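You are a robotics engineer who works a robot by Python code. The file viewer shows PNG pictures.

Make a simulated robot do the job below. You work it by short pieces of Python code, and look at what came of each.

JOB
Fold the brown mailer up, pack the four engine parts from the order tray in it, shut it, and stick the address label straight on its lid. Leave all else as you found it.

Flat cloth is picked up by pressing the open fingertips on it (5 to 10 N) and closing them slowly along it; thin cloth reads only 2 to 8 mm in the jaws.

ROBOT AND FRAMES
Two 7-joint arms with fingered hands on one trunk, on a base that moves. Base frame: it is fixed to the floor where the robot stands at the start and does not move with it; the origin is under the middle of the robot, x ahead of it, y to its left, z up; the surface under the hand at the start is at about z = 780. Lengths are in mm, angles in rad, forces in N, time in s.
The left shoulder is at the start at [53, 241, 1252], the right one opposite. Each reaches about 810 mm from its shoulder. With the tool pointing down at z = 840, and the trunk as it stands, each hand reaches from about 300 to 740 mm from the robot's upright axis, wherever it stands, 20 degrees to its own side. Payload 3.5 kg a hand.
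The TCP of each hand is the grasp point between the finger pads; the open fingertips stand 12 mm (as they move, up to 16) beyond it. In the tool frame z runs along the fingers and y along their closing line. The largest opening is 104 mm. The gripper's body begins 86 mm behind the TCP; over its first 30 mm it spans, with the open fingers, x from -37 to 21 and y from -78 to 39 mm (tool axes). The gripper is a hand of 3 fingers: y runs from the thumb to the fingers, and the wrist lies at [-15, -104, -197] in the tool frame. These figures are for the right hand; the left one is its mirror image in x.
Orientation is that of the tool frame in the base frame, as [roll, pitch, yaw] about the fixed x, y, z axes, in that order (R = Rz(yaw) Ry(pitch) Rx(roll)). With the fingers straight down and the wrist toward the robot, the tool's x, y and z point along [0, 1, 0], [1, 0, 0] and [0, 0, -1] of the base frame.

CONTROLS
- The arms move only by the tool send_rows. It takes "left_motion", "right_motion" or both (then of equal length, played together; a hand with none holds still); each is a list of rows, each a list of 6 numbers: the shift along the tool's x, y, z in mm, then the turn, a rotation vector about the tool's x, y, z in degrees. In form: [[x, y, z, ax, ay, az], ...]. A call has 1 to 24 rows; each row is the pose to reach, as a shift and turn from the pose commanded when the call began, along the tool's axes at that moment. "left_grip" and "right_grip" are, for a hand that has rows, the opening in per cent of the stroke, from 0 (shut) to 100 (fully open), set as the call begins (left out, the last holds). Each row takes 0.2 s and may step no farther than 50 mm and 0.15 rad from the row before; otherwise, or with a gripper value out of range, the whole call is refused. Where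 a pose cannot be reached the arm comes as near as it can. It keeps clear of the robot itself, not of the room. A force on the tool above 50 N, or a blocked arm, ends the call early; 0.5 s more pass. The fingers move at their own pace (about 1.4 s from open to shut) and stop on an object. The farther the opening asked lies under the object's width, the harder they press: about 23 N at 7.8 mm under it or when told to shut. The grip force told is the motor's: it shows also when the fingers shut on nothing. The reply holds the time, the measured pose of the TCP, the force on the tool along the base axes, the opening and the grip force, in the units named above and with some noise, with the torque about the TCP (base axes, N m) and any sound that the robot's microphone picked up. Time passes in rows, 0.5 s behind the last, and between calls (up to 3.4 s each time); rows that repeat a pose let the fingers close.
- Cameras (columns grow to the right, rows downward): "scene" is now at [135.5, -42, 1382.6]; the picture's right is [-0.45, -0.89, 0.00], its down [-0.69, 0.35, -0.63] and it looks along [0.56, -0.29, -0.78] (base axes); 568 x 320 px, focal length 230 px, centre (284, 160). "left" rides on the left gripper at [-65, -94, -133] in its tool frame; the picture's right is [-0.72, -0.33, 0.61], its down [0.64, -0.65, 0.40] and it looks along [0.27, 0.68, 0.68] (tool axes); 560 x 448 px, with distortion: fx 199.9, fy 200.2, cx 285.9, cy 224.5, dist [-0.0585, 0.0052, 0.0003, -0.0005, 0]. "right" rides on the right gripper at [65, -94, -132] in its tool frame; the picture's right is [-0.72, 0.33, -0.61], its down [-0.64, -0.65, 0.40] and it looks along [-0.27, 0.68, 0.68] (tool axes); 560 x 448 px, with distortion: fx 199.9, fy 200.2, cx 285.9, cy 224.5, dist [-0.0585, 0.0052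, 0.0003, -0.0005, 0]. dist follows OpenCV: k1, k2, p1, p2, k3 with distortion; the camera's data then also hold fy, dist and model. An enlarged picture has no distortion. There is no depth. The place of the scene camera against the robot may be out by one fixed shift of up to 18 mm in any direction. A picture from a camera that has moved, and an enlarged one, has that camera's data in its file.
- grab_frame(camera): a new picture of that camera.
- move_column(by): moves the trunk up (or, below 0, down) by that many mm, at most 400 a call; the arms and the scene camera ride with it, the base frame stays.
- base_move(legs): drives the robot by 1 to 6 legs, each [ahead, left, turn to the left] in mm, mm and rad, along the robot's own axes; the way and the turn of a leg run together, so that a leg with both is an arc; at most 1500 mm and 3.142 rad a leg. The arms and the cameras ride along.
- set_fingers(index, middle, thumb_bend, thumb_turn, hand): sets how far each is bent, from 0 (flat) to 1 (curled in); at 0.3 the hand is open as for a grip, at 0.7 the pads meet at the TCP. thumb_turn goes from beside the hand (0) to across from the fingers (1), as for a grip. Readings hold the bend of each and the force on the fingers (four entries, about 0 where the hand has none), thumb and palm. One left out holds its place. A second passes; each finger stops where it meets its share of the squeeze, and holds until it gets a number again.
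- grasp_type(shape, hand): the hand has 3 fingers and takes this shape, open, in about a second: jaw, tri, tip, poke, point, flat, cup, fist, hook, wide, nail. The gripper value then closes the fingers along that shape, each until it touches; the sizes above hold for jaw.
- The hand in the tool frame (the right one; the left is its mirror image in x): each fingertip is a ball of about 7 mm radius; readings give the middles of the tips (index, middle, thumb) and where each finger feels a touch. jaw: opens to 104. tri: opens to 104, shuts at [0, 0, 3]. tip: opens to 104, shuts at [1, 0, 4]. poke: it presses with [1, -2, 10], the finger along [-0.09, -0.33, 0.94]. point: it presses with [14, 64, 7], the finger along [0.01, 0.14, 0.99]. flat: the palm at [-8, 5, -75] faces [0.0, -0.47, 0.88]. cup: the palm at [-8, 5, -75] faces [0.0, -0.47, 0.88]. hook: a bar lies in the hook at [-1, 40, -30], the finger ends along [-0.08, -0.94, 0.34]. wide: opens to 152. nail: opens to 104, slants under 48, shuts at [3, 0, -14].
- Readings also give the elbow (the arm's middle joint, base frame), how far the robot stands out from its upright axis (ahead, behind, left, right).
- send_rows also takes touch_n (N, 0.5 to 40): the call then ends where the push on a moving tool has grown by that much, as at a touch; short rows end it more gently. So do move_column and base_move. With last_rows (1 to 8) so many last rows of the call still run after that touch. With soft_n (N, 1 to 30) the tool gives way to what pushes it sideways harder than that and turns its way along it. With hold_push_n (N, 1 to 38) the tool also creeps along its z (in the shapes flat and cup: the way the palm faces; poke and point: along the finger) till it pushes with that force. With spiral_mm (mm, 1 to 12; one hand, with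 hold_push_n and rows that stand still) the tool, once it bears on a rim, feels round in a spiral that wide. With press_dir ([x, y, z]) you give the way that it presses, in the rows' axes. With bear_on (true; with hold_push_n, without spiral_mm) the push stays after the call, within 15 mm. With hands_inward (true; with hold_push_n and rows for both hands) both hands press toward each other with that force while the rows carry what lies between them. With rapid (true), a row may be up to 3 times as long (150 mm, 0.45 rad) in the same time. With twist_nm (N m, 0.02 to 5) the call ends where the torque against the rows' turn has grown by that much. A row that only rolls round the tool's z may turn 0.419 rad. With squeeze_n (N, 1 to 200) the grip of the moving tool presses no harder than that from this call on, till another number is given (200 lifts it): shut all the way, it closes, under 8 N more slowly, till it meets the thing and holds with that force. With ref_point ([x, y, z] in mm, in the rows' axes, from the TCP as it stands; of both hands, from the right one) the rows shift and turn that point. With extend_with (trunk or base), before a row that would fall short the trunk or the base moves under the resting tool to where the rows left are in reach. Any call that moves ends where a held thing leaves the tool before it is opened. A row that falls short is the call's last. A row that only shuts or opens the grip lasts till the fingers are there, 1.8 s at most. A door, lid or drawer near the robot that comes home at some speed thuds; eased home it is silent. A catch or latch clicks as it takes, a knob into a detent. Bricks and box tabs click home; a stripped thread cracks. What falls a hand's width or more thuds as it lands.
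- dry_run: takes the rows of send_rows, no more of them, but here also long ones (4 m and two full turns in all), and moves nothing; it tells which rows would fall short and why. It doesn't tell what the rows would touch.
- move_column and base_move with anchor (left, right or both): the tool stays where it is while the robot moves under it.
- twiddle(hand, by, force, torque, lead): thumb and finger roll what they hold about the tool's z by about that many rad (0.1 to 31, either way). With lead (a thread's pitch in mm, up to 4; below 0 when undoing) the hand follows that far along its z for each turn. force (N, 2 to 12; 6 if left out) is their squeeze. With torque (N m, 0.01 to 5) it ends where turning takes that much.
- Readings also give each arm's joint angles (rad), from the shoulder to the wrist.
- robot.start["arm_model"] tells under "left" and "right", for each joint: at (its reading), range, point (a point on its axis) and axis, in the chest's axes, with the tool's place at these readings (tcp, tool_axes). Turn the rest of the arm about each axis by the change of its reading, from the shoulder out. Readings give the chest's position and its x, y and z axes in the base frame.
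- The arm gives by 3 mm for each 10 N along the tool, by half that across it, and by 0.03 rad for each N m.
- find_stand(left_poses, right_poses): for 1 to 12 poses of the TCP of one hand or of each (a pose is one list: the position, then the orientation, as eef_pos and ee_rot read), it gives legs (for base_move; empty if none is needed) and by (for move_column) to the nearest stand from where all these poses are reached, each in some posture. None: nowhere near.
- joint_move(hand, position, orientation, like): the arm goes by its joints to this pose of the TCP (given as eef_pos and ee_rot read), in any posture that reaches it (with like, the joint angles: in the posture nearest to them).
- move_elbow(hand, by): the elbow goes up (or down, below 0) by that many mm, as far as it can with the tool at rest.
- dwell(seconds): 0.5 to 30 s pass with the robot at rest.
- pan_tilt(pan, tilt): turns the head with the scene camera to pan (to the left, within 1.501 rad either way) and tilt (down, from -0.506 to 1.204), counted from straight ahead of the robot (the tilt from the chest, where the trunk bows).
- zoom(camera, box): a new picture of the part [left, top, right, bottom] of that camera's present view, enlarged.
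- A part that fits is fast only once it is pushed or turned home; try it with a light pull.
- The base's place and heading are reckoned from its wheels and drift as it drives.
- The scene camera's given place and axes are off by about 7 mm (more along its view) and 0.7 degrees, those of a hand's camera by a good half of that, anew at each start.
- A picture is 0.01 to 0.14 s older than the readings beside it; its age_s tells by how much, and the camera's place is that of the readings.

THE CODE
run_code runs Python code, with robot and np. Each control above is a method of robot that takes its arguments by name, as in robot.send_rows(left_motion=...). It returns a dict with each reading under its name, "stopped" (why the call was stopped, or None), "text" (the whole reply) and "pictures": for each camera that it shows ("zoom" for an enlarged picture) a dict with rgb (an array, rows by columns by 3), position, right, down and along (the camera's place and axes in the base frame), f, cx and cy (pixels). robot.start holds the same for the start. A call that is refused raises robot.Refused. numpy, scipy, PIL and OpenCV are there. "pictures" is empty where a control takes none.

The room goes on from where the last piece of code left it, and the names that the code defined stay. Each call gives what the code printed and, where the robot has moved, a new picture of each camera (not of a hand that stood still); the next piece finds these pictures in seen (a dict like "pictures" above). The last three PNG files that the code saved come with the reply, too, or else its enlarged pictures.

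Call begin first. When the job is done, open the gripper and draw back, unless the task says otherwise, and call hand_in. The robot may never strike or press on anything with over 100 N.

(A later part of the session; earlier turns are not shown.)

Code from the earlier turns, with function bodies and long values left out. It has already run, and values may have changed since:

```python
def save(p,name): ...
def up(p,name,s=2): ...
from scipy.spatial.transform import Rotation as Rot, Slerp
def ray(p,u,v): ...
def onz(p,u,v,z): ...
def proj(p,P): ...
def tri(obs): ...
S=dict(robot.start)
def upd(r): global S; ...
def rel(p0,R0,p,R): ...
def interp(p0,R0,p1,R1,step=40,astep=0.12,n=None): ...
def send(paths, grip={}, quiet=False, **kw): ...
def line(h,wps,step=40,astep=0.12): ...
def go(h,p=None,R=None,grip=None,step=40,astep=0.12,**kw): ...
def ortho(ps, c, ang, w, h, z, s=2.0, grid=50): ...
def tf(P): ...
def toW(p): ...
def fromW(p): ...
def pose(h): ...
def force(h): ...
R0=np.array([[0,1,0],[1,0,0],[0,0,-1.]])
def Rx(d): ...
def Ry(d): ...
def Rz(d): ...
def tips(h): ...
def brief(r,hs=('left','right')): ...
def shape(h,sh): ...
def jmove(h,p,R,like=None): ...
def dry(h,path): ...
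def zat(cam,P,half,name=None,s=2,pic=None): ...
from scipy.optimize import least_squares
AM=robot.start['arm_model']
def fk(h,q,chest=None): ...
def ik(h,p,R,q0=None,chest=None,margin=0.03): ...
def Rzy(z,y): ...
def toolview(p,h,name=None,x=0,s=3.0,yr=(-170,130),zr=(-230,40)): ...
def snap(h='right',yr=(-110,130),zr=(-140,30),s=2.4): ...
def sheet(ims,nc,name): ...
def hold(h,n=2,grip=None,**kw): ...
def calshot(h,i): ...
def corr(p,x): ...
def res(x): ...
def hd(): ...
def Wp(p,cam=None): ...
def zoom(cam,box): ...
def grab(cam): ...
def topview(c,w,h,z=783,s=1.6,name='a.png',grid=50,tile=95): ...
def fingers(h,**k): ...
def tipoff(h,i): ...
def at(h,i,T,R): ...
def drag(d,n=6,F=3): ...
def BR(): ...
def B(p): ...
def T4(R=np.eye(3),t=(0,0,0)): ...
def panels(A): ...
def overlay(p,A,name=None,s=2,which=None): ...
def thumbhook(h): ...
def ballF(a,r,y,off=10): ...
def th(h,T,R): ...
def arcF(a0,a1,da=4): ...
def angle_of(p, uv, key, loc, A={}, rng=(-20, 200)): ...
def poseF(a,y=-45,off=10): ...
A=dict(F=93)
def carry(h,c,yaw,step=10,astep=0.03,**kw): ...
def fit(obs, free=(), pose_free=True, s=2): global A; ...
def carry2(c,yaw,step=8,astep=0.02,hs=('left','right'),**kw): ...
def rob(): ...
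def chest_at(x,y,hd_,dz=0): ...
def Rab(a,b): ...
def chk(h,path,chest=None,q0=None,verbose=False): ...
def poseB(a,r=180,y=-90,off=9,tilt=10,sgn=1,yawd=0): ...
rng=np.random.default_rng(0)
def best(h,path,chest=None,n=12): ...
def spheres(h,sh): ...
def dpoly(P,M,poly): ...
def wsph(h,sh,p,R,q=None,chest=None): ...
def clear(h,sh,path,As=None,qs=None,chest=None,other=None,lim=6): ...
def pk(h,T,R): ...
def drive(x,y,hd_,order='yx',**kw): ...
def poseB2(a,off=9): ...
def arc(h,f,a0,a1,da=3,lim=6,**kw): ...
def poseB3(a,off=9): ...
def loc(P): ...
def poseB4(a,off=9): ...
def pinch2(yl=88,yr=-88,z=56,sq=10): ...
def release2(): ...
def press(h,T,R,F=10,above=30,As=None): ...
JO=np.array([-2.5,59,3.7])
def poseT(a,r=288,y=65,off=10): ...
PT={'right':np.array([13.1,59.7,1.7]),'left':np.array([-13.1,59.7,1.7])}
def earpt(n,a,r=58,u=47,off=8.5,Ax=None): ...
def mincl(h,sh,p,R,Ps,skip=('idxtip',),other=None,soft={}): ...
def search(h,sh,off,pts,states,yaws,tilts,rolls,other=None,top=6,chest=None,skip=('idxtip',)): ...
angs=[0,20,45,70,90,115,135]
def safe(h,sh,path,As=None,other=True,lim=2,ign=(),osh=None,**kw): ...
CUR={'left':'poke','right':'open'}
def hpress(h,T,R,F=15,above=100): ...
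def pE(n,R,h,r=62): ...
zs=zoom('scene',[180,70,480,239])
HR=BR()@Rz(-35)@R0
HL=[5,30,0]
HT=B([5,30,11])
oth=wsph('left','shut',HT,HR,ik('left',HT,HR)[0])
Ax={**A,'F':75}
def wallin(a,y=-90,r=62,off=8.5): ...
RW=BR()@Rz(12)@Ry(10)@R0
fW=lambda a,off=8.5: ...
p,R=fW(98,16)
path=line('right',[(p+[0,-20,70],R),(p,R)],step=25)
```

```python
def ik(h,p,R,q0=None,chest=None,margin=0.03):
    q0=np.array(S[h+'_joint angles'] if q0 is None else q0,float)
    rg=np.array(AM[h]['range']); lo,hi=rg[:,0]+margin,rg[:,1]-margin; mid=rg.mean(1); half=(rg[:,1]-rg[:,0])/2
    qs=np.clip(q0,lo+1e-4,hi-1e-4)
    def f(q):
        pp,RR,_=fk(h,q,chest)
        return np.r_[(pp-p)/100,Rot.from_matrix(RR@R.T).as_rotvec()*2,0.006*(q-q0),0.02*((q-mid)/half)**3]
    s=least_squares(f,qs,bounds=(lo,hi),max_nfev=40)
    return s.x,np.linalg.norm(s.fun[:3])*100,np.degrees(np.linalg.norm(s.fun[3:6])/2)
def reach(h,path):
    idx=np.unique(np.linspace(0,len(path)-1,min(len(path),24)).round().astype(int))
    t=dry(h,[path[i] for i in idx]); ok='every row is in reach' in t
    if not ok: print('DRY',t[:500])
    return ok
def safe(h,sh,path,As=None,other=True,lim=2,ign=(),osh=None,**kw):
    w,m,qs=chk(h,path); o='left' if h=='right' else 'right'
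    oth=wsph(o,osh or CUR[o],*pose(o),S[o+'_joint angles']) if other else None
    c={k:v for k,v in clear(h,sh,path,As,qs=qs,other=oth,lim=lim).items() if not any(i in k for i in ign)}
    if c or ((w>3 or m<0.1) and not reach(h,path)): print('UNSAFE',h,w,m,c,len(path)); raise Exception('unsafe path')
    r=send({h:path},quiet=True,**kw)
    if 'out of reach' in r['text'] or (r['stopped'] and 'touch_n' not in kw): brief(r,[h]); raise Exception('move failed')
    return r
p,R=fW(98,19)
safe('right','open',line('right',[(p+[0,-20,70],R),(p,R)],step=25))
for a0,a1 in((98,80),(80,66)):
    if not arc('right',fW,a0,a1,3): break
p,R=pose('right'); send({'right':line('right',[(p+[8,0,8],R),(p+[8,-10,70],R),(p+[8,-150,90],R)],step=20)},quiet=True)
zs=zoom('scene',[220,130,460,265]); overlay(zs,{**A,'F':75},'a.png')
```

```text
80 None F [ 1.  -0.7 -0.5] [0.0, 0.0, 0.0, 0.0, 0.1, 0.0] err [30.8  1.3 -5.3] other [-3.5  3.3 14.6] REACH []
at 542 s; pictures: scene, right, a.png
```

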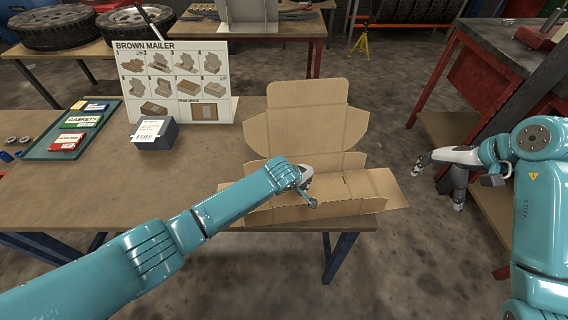

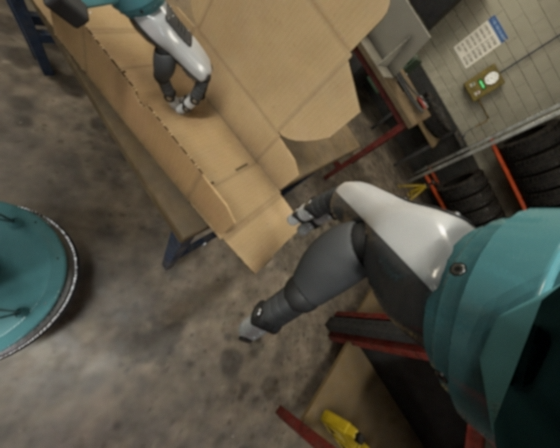

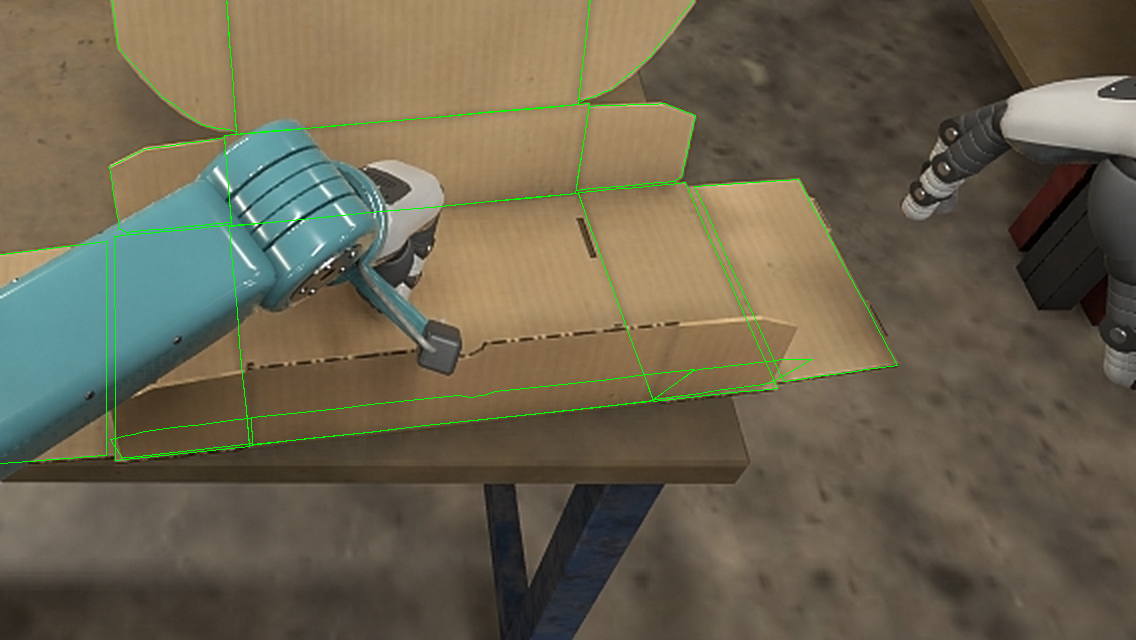

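```python
print(S['right_joint angles'])
def bestq(h,path,chest=None,n=8):
    rg=np.array(AM[h]['range']); out=[]; sg=1
    seeds=[np.array(S[h+'_joint angles']),np.array([0.4,0.5,-0.5,2.0,0.2,-1.5,0.6]),np.array([0.5,0.7,-0.7,1.6,0,0.7,0.3])]+[rng.uniform(rg.mean(1)-0.3*np.ptp(rg,axis=1),rg.mean(1)+0.3*np.ptp(rg,axis=1)) for _ in range(n-3)]
    for q0 in seeds:
        q,e,ea=ik(h,*path[0],q0,chest); q,e,ea=ik(h,*path[0],q,chest)
        if e+ea>2 or any(np.abs(q-o[2][0]).max()<0.25 for o in out): continue
        w,m,qs=chk(h,path,chest,q); out.append((w,m,qs))
    out.sort(key=lambda o:(o[0]>1.5,-o[1] if o[0]<=1.5 else o[0])); return out
def prep(h,path,force_=False):
    o=bestq(h,path); w,m,qs=o[0]; print('posture',w,m,np.round(qs[0],2).tolist(),'->',np.round(qs[-1],2).tolist())
    if w>3: raise Exception('no posture')
    return jmove(h,*path[0],like=qs[0])
p,R=fW(98,19)
pre=(p+[-20,-190,130],R)
prep('right',[pre,(p+[0,-20,70],R),(p,R),fW(80),fW(66)]); print(S['right_joint angles'])
safe('right','open',line('right',[(p+[0,-20,70],R),(p,R)],step=25))
for a0,a1 in((98,80),(80,66)):
    if not arc('right',fW,a0,a1,3): break
p,R=pose('right'); send({'right':line('right',[(p+[8,0,8],R),(p+[8,-10,70],R),(p+[8,-150,90],R)],step=20)},quiet=True)
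zs=zoom('scene',[220,130,460,265]); overlay(zs,{**A,'F':75},'a.png')
```

```text
[0.353, 0.408, 0.246, 1.946, -2.522, 1.834, 2.824]
posture 0.0 0.36 [0.33, 1.45, -0.36, 2.03, 1.33, -1.05, 0.19] -> [0.72, 1.0, -1.17, 2.15, 0.6, -1.15, 0.84]
t=548.5 stop=None
  right: p=[ 282.3 -428.7  985.2] z=[-0.16, -0.06, -0.99] y=[0.94, 0.31, -0.17] F=[-0.6  0.3 -0.8] w=97.0 gf=0.1 ff=[0.0, 0.0, 0.0, 0.0, 0.0, 0.1] 
[0.333, 1.457, -0.37, 2.026, 1.326, -1.042, 0.194]
80 None F [0.3 0.7 0.3] [1.3, 0.0, 0.0, 0.0, 0.0, 0.0] err [ 0.5 -0.1 -2.1] other [-3.1  2.1 15. ]  []
66 None F [ 2.  -0.6 -1.4] [0.8, 0.0, 0.0, 0.1, 0.0, 0.0] err [-1.   0.1 -0.2] other [-3.4  3.9 14.7]  []
at 560 s; pictures: scene, right, a.png
```

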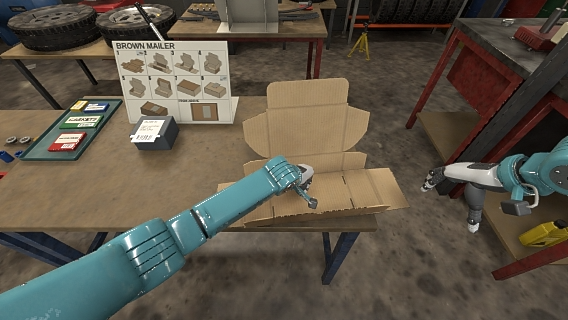

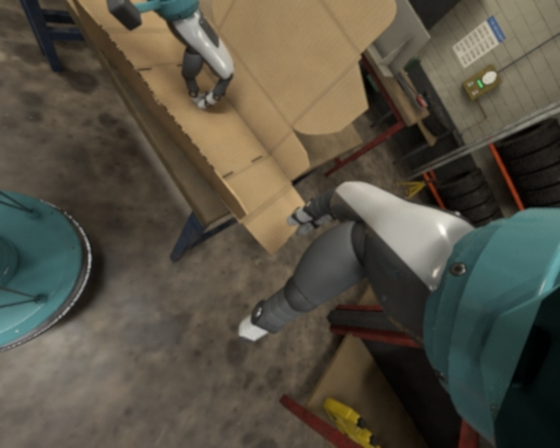

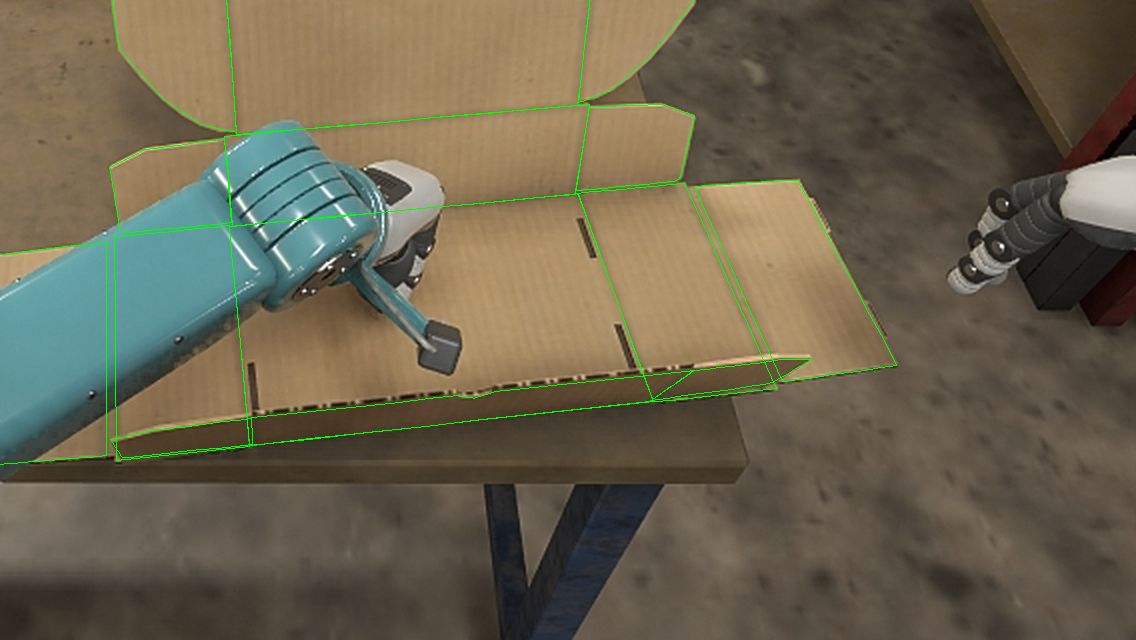

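```python
A.update(F=76,FR=2)
shape('right','point'); CUR['right']='point'; PT['right']=tipoff('right',0); print(S['right_fingertips'])
RE=BR()@Rz(76)@Rx(-15)@Ry(-15)@R0
def pE(n,R,h,r=60,u=24):
    return lambda a,off=8.5:(earpt(n,a,r=r,u=u,off=off)-R@PT[h],R)
f=pE('FR',RE,'right'); p,R=f(0,18)
pre=(p+[-20,-90,130],R)
prep('right',[pre,(p,R)]+[f(a) for a in(45,90,135)])
safe('right','point',line('right',[(p+[-15,-20,50],R),(p,R)],step=25))
for a0,a1 in((0,12),(12,25),(25,45)):
    if not arc('right',f,a0,a1,4,lim=3.5): break
overlay(zoom('scene',[280,140,440,230]),{**A,'FR':a1},'a.png')
```

```text
[[13.1, 59.6, 2.0], [-10.7, -7.2, -54.5], [17.5, 32.6, -27.9]]
posture 0.0 0.82 [0.76, 1.3, -1.0, 1.24, -0.67, 1.19, 1.07] -> [0.81, 0.8, -1.13, 1.16, -0.94, 0.82, 1.25]
t=564.8 stop=None
  right: p=[ 304.1 -467.1  922.9] z=[0.28, 0.22, -0.93] y=[0.07, 0.97, 0.25] F=[0.2 0.1 0.2] w=0.0 gf=0.1 ff=[0.1, 0.1, 0.0, 0.0, 0.0, 0.0] 
12 None F [ 0.  -1.  -0.6] [0.5, 0.0, 0.0, 0.0, 0.0, 0.1] err [-0.9  0.1  0.9] other [-1.6  2.2 16.9]  []
25 None F [-0.6 -0.3 -0.2] [1.2, 0.0, 0.1, 0.0, 0.1, 0.0] err [-0.8 -0.2  2.1] other [-1.8  2.8 16.3]  []
45 None F [-1.4 -0.4 -0.4] [1.2, 0.1, 0.0, 0.1, 0.0, 0.0] err [ 0.4 -0.2 -1.2] other [-1.3  3.5 17.1]  []
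at 573 s; pictures: scene, right, a.png
```

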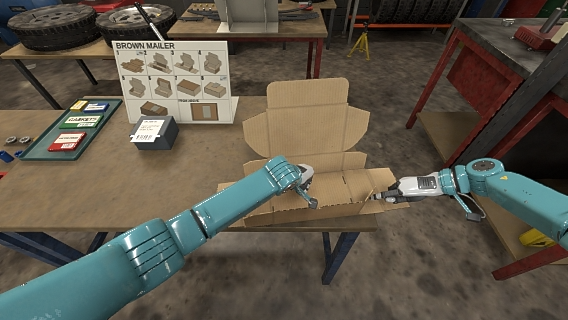

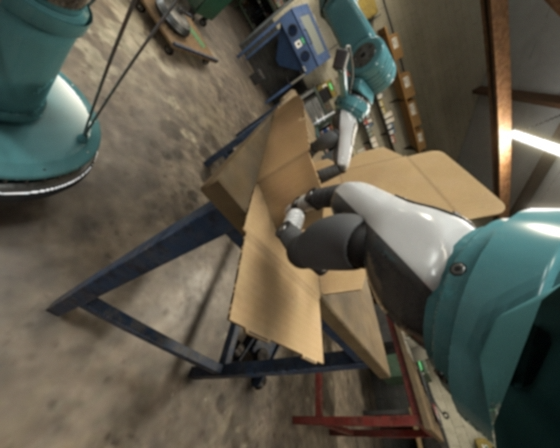

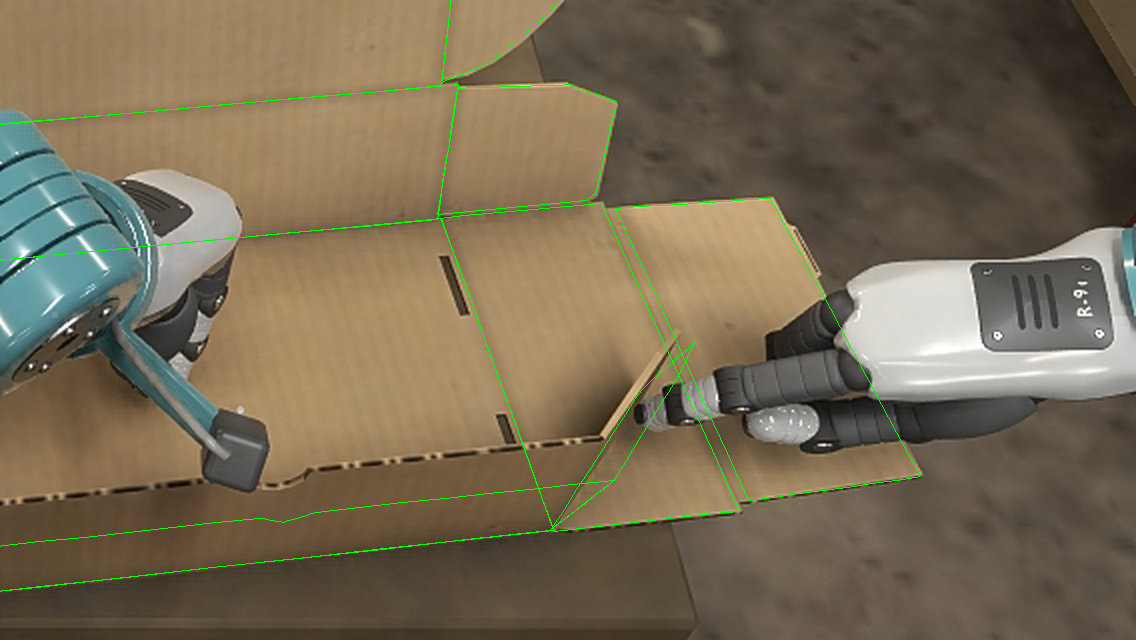

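```python
A.update(F=84)
for a0,a1 in((45,75),(75,105),(105,122),(122,133)):
    if not arc('right',f,a0,a1,4,lim=3.5): break
overlay(zoom('scene',[280,140,440,230]),{**A,'FR':a1},'a.png')
arc('right',f,a1,70,6)
p,R=pose('right'); safe('right','point',line('right',[(p+[0,-25,15],R),(p+[0,-100,110],R)],step=25),{**A,'FR':95},lim=-3)
zs=zoom('scene',[280,140,440,230]); overlay(zs,{**A,'FR':90},'b.png')
```

```text
75 None F [ 0.  -0.1  0.2] [0.7, 0.0, 0.0, 0.0, 0.0, 0.0] err [-0.5 -1.7  0.1] other [-2.5  3.4 15.9]  []
105 None F [-0.8 -0.8  0.9] [0.7, 0.1, 0.1, 0.0, 0.0, 0.0] err [1.2 0.6 1.2] other [-2.3  3.3 16.7]  []
122 None F [-0.1 -0.3 -0.3] [0.8, 0.1, 0.0, 0.0, 0.0, 0.0] err [ 1.3  1.1 -1.4] other [-1.6  2.1 15.5]  []
133 None F [ 0.9 -1.6  0.5] [1.0, 0.1, 0.0, 0.1, 0.1, 0.0] err [-2.4 -1.5  0.8] other [-2.4  1.9 15.8]  []
70 None F [-0.1  0.3  0.1] [0.0, 0.1, 0.1, 0.1, 0.0, 0.0] err [1.2 1.1 0.7] other [-1.4  1.9 16.1]  []
at 585 s; pictures: scene, right, a.png, b.png
```

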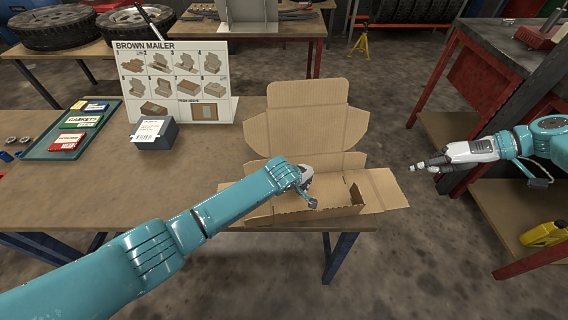

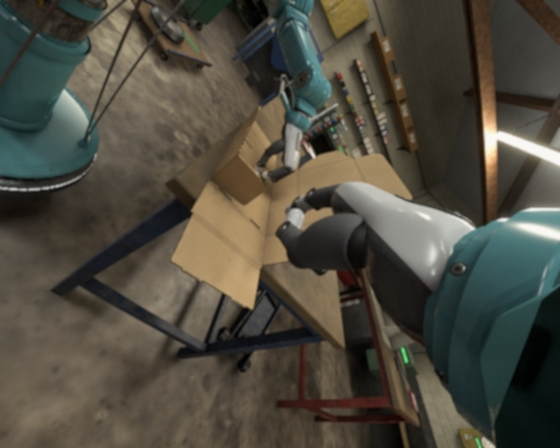

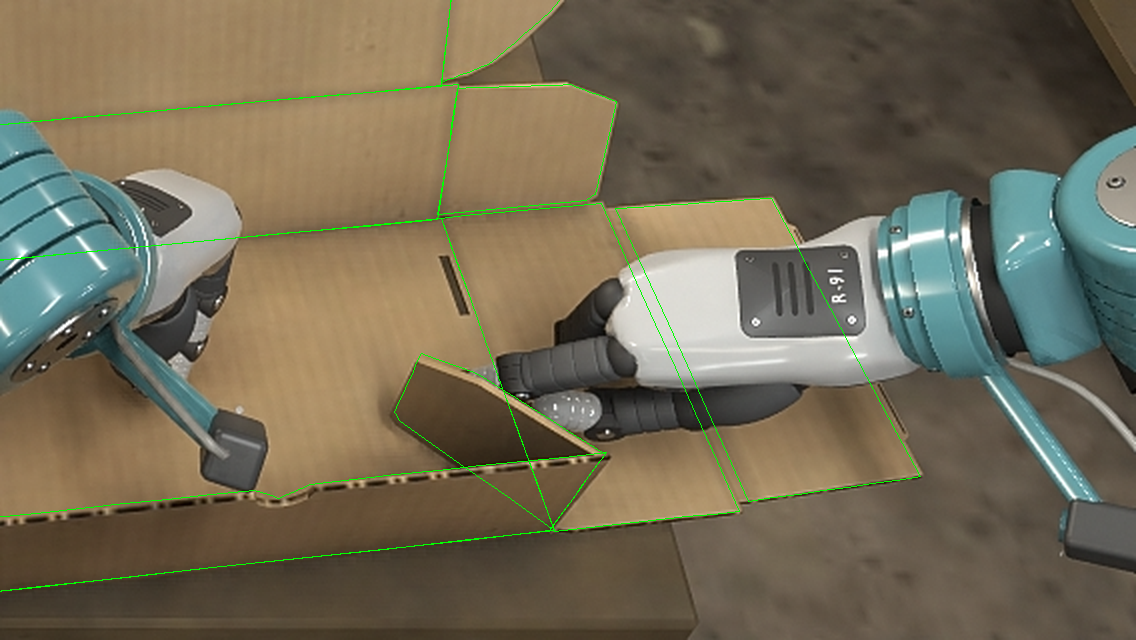

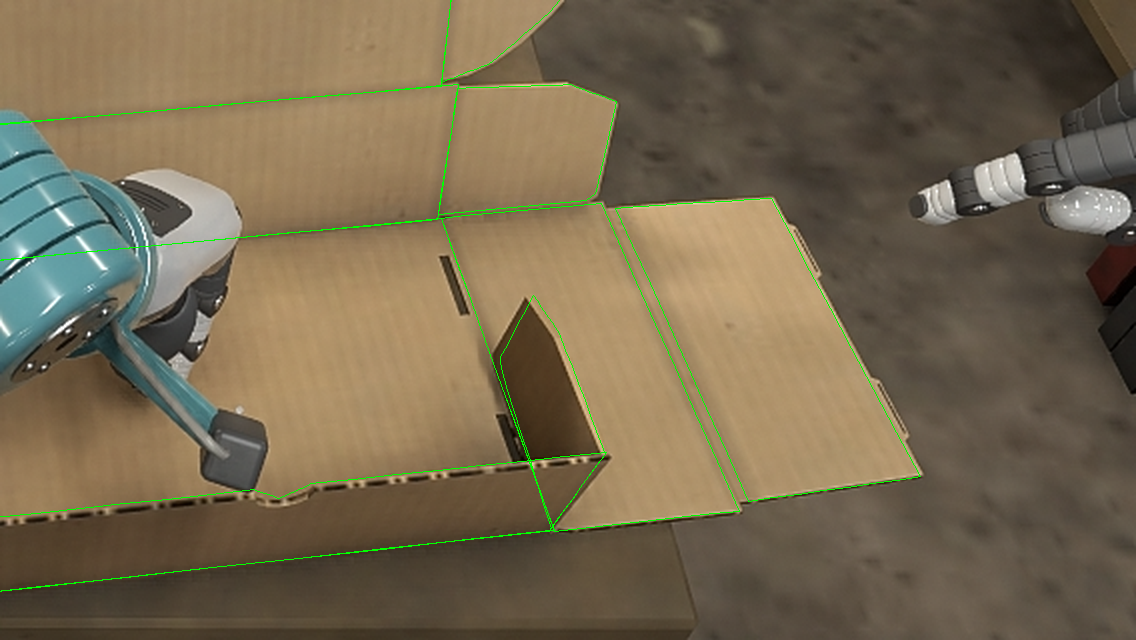

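```python
A.update(F=83,FR=91)
def unhold(h,up_=120):
    p,R=pose(h); send({h:line(h,[(p+[0,0,16],R)],step=8)+interp(p+[0,0,16],R,p+[0,0,up_],R,step=30)},quiet=True)
unhold('left',130)
safe('left','shut',line('left',[(B([-30,250,160]),BR()@Rz(-50)@R0)],step=35))
shape('right','jaw'); hold('right',1,0,squeeze_n=10); CUR['right']='shut'
HR=BR()@Rz(25)@R0
prep('right',[(B([-30,-260,190]),HR),(B([0,-30,120]),HR),(B([0,-30,11]),HR)])
hpress('right',B([0,-30,0]),HR,16,above=125)
shape('left','point'); CUR['left']='point'; PT['left']=tipoff('left',0); print(S['left_fingertips'])
RE=BR()@Rz(-76)@Rx(15)@Ry(-15)@R0
f=pE('FL',RE,'left'); p,R=f(-3,18)
pre=(p+[-20,90,130],R)
prep('left',[pre,(p,R)]+[f(a) for a in(45,90,135)])
overlay(zoom('scene',[190,130,430,265]),A,'a.png')
```

```text
posture 0.0 0.82 [0.81, 1.07, -0.69, 1.64, 1.33, -1.05, -0.2] -> [0.75, 0.49, -1.05, 1.42, 0.64, -0.82, 0.28]
t=598.1 stop=None
  right: p=[ 399.3 -385.4  971.4] z=[0.0, 0.0, -1.0] y=[0.85, 0.52, 0.0] F=[-0.1 -0.4  0.3] w=0.1 gf=10.0 ff=[0.0, 0.0, 0.0, 0.0, 0.0, 0.0] 
hold right [ -1.1 -30.3  11.4] [-3.1 -2.3 15.6] [0.0, 0.0, 0.1, 0.0, 21.0, 0.0]
[[-13.6, 66.9, -1.9], [10.4, -7.8, -56.0], [-18.4, 33.1, -27.0]]
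posture 0.0 0.34 [0.13, 1.32, -0.57, 2.17, 1.56, -0.44, -0.95] -> [0.48, 0.48, -0.86, 1.56, 1.01, -0.61, -0.83]
t=607.7 stop=None
  left: p=[250.5 203.2 918.5] z=[0.32, -0.16, -0.93] y=[0.27, -0.93, 0.25] F=[ 0.7 -0.4 -0.6] w=95.8 gf=0.0 ff=[0.0, 0.0, 0.1, 0.1, 0.0, 0.0]
at 608 s; pictures: scene, right, left, a.png
```

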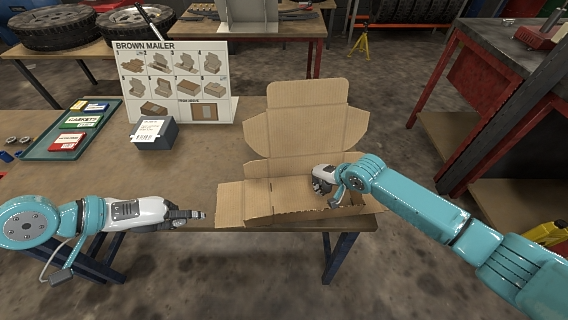

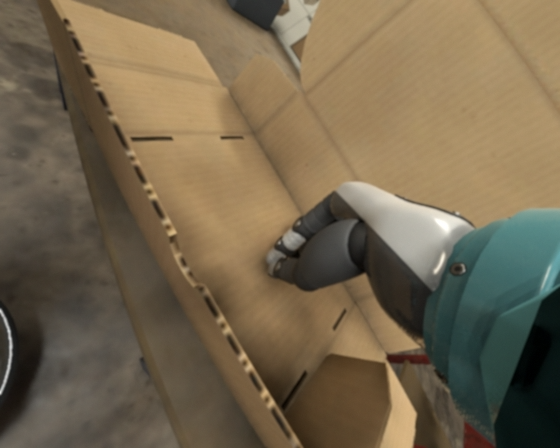

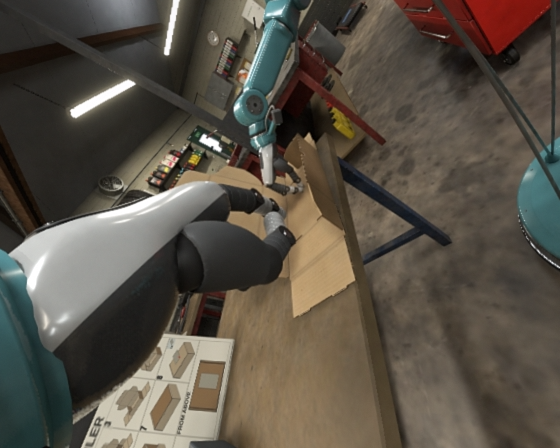

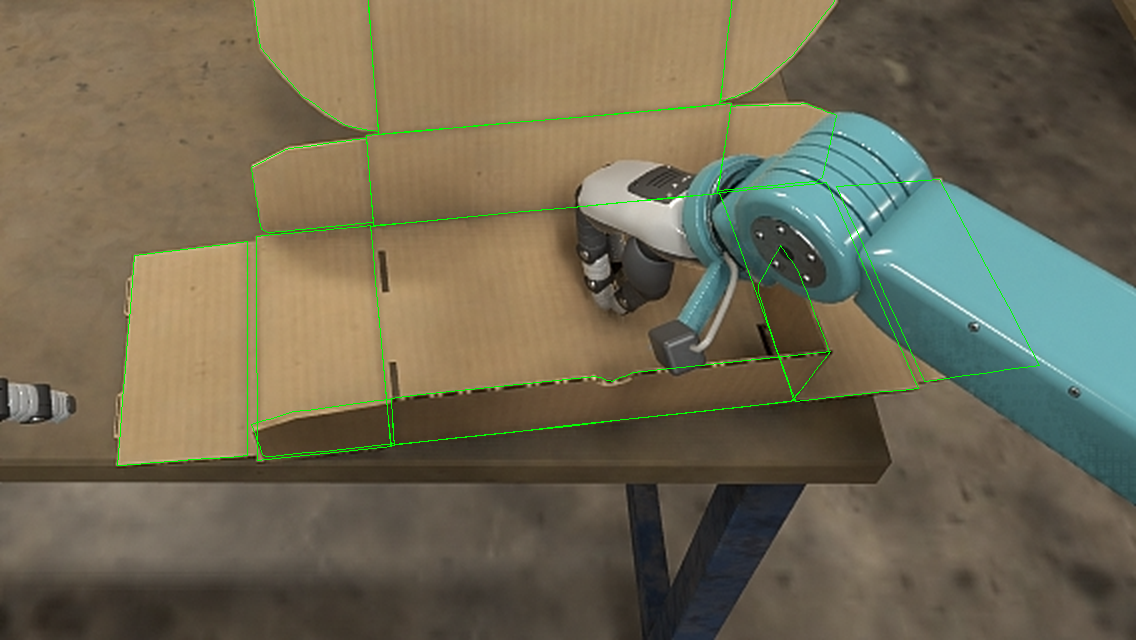

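```python
A['FL']=-3
f=pE('FL',RE,'left',u=22); p,R=f(-3,18)
safe('left','point',line('left',[(p+[-15,20,50],R),(p,R)],step=25))
for a0,a1 in((-3,12),(12,25),(25,45),(45,75),(75,105),(105,122),(122,134)):
    if a0==25: A['F']=85
    if not arc('left',f,a0,a1,4,lim=3.5): break
if a1==134:
    arc('left',f,a1,70,6)
    p,R=pose('left'); safe('left','point',line('left',[(p+[0,25,15],R),(p+[0,100,110],R)],step=25),{**A,'FL':95},lim=-3)
    A['FL']=91
zs=zoom('scene',[220,130,400,231]); overlay(zs,A,'b.png')
oth=wsph('right','shut',*pose('right'),S['right_joint angles'])
print(search('left','point',PT['left'],[earpt('BL',a,r=64,u=24) for a in angs],[{**A,'BL':a} for a in angs],range(-120,-44,15),range(-45,16,15),range(-45,46,15),oth,top=6))
```

```text
12 None F [-0.9 -0.5  0.7] [0.7, 0.0, 0.0, 0.0, 0.1, 0.0] err [-1.4 -0.6  0.5] other [-2.8 -1.3 14.2]  []
25 None F [-1.4  0.4 -0.6] [1.2, 0.0, 0.0, 0.0, 0.0, 0.0] err [-0.2 -0.1 -0.6] other [-2.9 -1.6 14.8]  []
45 None F [-1.3  1.1  0.2] [0.9, 0.0, 0.1, 0.0, 0.0, 0.0] err [ 0.8  0.3 -0. ] other [-2.3 -1.8 14.1]  []
75 None F [-1.1  1.  -0.7] [0.8, 0.0, 0.0, 0.0, 0.1, 0.1] err [-0.8  1.5 -0.1] other [-2.9 -2.2 15.5]  []
105 None F [-0.5  0.6  0.1] [0.8, 0.1, 0.1, 0.0, 0.1, 0.1] err [ 0.9  0.  -1.7] other [-3.2 -2.  15.8]  []
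122 None F [ 0.4  1.5 -1.1] [0.9, 0.1, 0.1, 0.0, 0.0, 0.1] err [ 1.4 -0.4  0.7] other [-2.9 -2.7 14.2]  []
134 None F [ 1.2 -0.7  1. ] [1.0, 0.0, 0.0, 0.1, 0.0, 0.0] err [-1.  -1.1 -0. ] other [-4.1 -1.7 14.9]  []
70 None F [ 0.  -0.4  0.5] [0.0, 0.0, 0.0, 0.0, 0.0, 0.1] err [-0.3  0.2  0.5] other [-2.8 -1.8 14.4]  []
(23, [(np.float64(-4.5), -90, -15, 30, np.float64(0.56)), (np.float64(-5.0), -75, -15, 0, np.float64(0.2)), (np.float64(-5.9), -105, 0, 30, np.float64(0.63))])
at 628 s; pictures: scene, left, b.png
```

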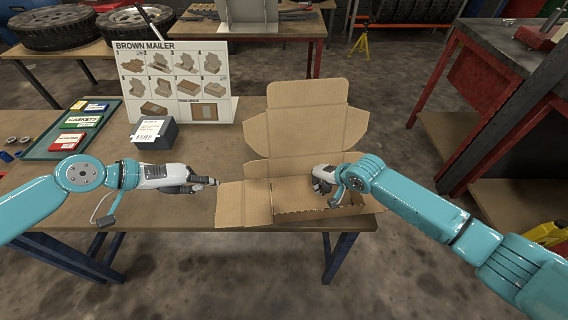

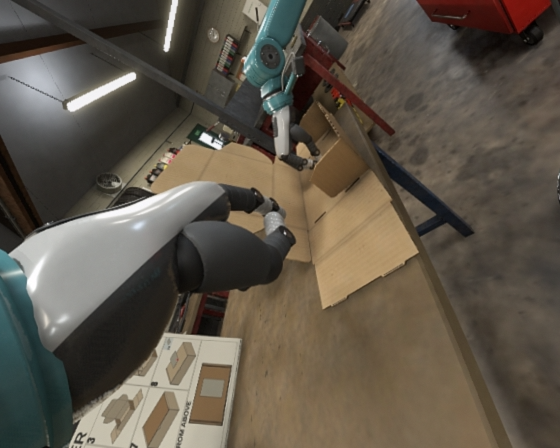

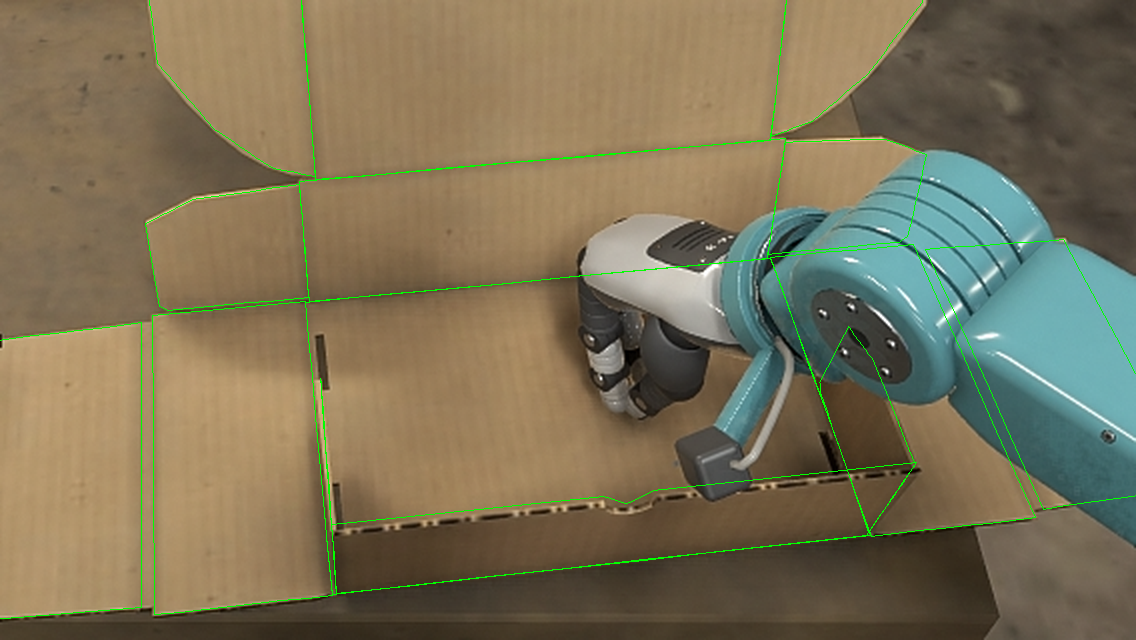

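```python
A['F']=83
for aa in([0,15,35],[70,90,115,135]):
    print(search('left','point',PT['left'],[earpt('BL',a,r=62,u=24) for a in aa],[{**A,'BL':a} for a in aa],range(-110,-54,10),range(-40,1,10),range(-30,41,10),oth,top=8))
```

```text
(67, [])
(131, [(np.float64(10.1), -70, 0, -10, np.float64(0.67)), (np.float64(9.8), -80, -10, -10, np.float64(0.55)), (np.float64(9.8), -80, -10, 0, np.float64(0.67)), (np.float64(9.8), -80, -10, 10, np.float64(0.74)), (np.float64(9.6), -70, -10, -20, np.float64(0.59)), (np.float64(9.5), -80, -20, -10, np.float64(0.39)), (np.float64(9.5), -70, -10, -10, np.float64(0.69)), (np.float64(9.3), -80, -20, 0, np.float64(0.6))])
at 628 s; pictures: none, as the robot has not moved
```

```python
unhold('right',130)
safe('right','shut',line('right',[(B([-90,-200,200]),None)],step=35))
safe('left','point',line('left',[(pose('left')[0]+[-60,0,40],None)],step=35))
drive(-25,-30,0,order='d')
upd(robot.pan_tilt(pan=-0.1,tilt=0.95))
zs=zoom('scene',[150,70,470,250]); overlay(zs,A,'a.png')
HT=B([0,-30,11]); oth=wsph('right','shut',HT,HR,ik('right',HT,HR)[0])
aa=[0,15,35]
print(search('left','point',PT['left'],[earpt('BL',a,r=62,u=24) for a in aa],[{**A,'BL':a} for a in aa],range(-110,-54,10),range(-40,1,10),range(-30,41,10),oth,top=8))
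```

```text
drive None [-24.7 -29.7  -0.2] [506.0, 240.0, 593.0, 589.0]
(67, [(np.float64(-0.2), -110, -20, 30, np.float64(0.44)), (np.float64(-0.6), -110, -20, 40, np.float64(0.39)), (np.float64(-0.8), -100, -20, 10, np.float64(0.45)), (np.float64(-1.8), -100, -20, 20, np.float64(0.73)), (np.float64(-1.8), -90, -20, 0, np.float64(0.66)), (np.float64(-2.1), -70, 0, -30, np.float64(0.58)), (np.float64(-2.1), -80, -20, -20, np.float64(0.47)), (np.float64(-2.1), -80, -10, -20, np.float64(0.61))])
at 636 s; pictures: scene, right, left, a.png
```

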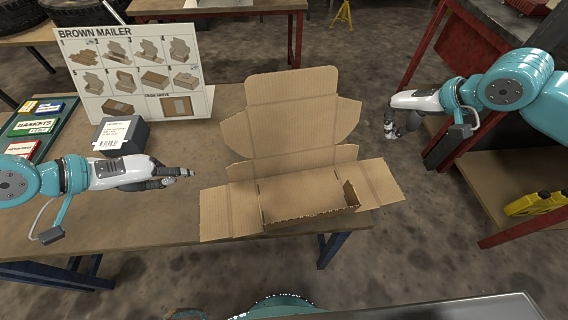

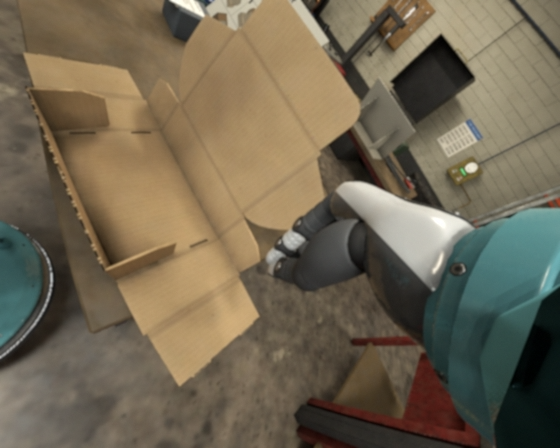

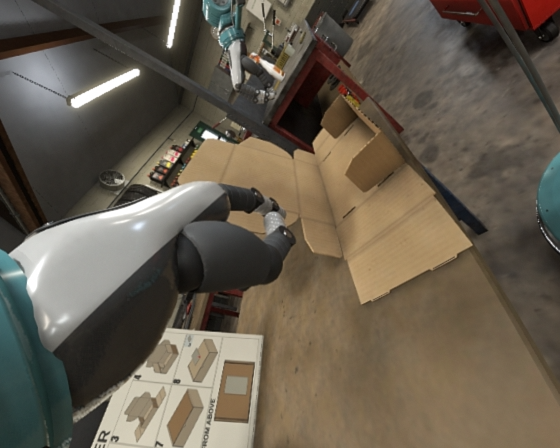

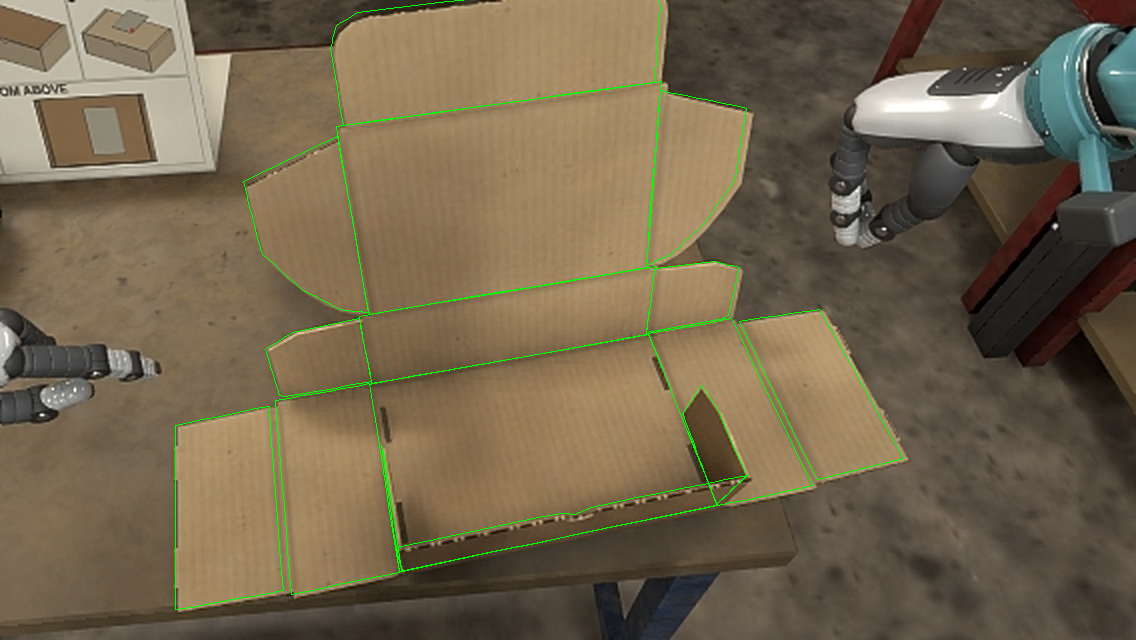

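```python
hpress('right',B([-3,-30,0]),HR,16,above=125)
def pE2(n,h,k0,k1,r=62,u=23):
    def f(a,off=8.5):
        t=np.clip((a-25)/50,0,1); yw,tl,ro=np.array(k0)*(1-t)+np.array(k1)*t
        R=BR()@Rz(yw)@Rx(ro)@Ry(tl)@R0; return (earpt(n,a,r=r,u=u,off=off)-R@PT[h],R)
    return f
def doear(h,n,k0,k1,amax=134):
    s=1 if n[1]=='L' else -1; f=pE2(n,h,k0,k1); p,R=f(0,18); o='left' if h=='right' else 'right'
    oth=wsph(o,CUR[o],*pose(o),S[o+'_joint angles']); aa=list(range(0,136,15))
    print(clear(h,'point',[f(a) for a in aa],[{**A,n:a} for a in aa],other=oth,lim=4))
    pre=(p+BR()@[-30,s*90,110],R)
    prep(h,[pre,(p,R)]+[f(a) for a in(45,90,135)])
    safe(h,'point',line(h,[(p+BR()@[5,s*50,25],R),(p,R)],step=20))
    for a0,a1 in((0,12),(12,25),(25,45),(45,75),(75,105),(105,122),(122,amax)):
        if a0==25: A[n[0]]=max(A[n[0]],84)
        if not arc(h,f,a0,a1,4,lim=3.5): return False
    arc(h,f,a1,70,6); A[n]=91
    p,R=pose(h); safe(h,'point',line(h,[(p+BR()@[0,s*25,10],R),(p+BR()@[-20,s*100,90],R)],step=25),{**A,n:95},lim=-3)
    return True
print(doear('left','BL',(-92,-18,0),(-80,-12,0)))
zs=zoom('scene',[180,110,440,256]); overlay(zs,A,'a.png')
```

```text
hold right [ -3.5 -28.9  12.2] [-4.2 -3.4 15.1] [0.0, 0.0, 0.0, 0.0, 22.1, 0.0]
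{'idx/BL': (-0.3, 0), 'idxtip/BL': (2.7, 0)}
posture 0.1 0.49 [0.71, 0.75, -0.62, 1.22, 1.87, -1.34, -1.48] -> [0.55, 0.46, -0.82, 1.47, 1.27, -0.86, -0.89]
t=642.9 stop=None
  left: p=[455.5 220.4 888.7] z=[0.03, -0.31, -0.95] y=[0.07, -0.95, 0.31] F=[-0.  -0.9  1. ] w=95.9 gf=0.0 ff=[0.0, 0.0, 0.0, 0.1, 0.0, 0.0] 
12 None F [-0.   0.4 -0.1] [0.3, 0.1, 0.0, 0.0, 0.0, 0.1] err [-0.  -0.5 -1.8] other [-3.5 -2.5 15.1]  []
25 None F [1.3 0.2 0.2] [0.8, 0.1, 0.1, 0.0, 0.0, 0.0] err [ 1.1  1.6 -2.1] other [-4.3 -3.2 15.7]  []
45 None F [ 0.   0.  -0.7] [1.0, 0.0, 0.1, 0.0, 0.0, 0.1] err [-0.4 -1.4  1.9] other [-2.9 -3.1 15. ]  []
75 None F [ 0.   0.3 -0.2] [0.8, 0.0, 0.0, 0.0, 0.0, 0.0] err [-1.6  0.1 -0.4] other [-2.2 -3.6 16. ]  []
105 None F [-0.   1.  -0.4] [0.8, 0.0, 0.0, 0.1, 0.1, 0.0] err [ 1.8 -0.7  0.1] other [-3.1 -2.3 16.3]  []
122 None F [0.1 0.4 0. ] [0.9, 0.0, 0.0, 0.0, 0.0, 0.1] err [-0.6  1.8 -0.8] other [-2.2 -3.6 16.7]  []
134 None F [-1.   0.6  0. ] [1.0, 0.1, 0.0, 0.0, 0.1, 0.0] err [ 0.6 -1.4  0.8] other [-3.2 -2.5 15.9]  []
70 None F [-0.2 -0.1 -0.2] [0.0, 0.0, 0.1, 0.0, 0.0, 0.1] err [ 0.3 -0.3 -0.5] other [-2.  -1.9 14.9]  []
True
at 664 s; pictures: scene, right, left, a.png
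```

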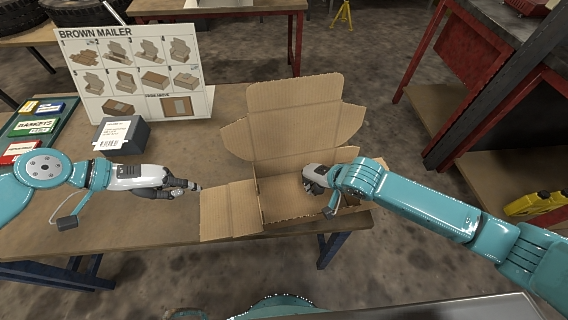

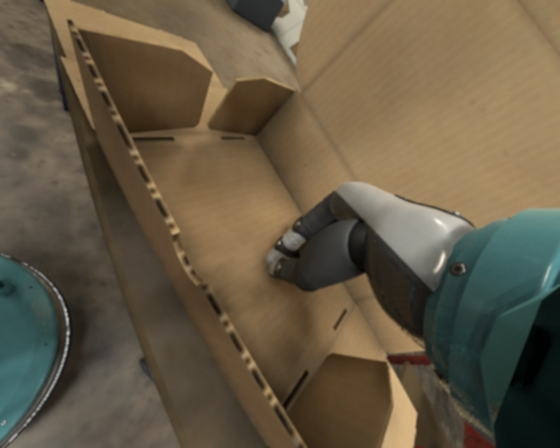

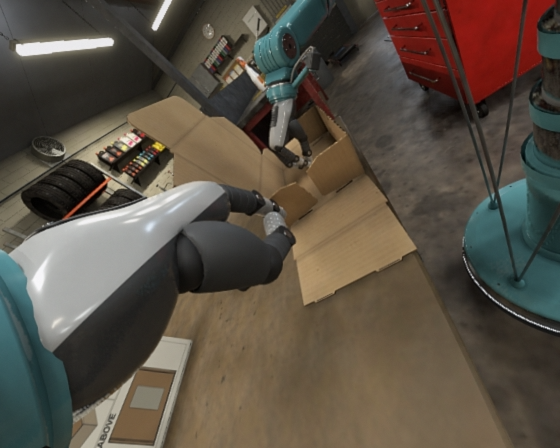

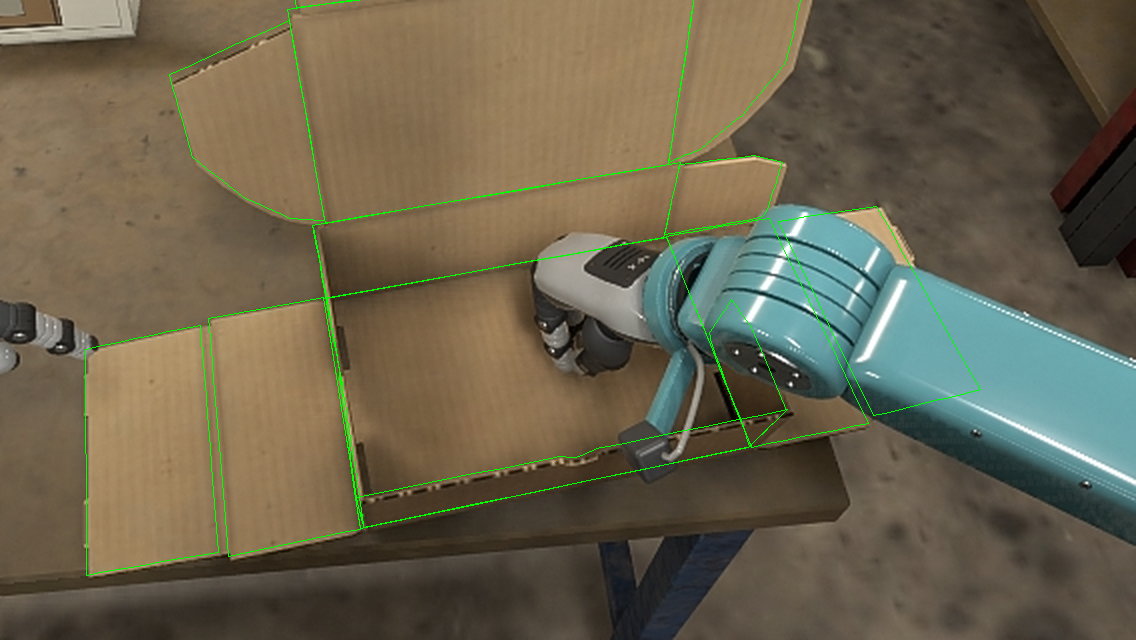

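```python
def parkpose(h,x=345,y=330,z=1010):
    s=1 if h=='left' else -1; Hd=Rz(rob()[2]); return np.r_[rob()[:2],0]+Hd@[x,s*y,z],Hd@Rz(-s*40)@R0
unhold('right',135)
safe('right','shut',line('right',[parkpose('right')],step=35))
safe('left','point',line('left',[parkpose('left')],step=35))
drive(-15,-250,8,order='d')
upd(robot.pan_tilt(pan=0.08,tilt=0.98))
shape('left','jaw'); hold('left',1,0,squeeze_n=10); CUR['left']='shut'
shape('right','point'); CUR['right']='point'; PT['right']=tipoff('right',0)
zs=zoom('scene',[100,50,440,241]); overlay(zs,A,'a.png')
```

```text
drive None [ -16.5 -243.8    8. ] [397.0, 240.0, 604.0, 606.0]
at 681 s; pictures: scene, right, left, a.png
```

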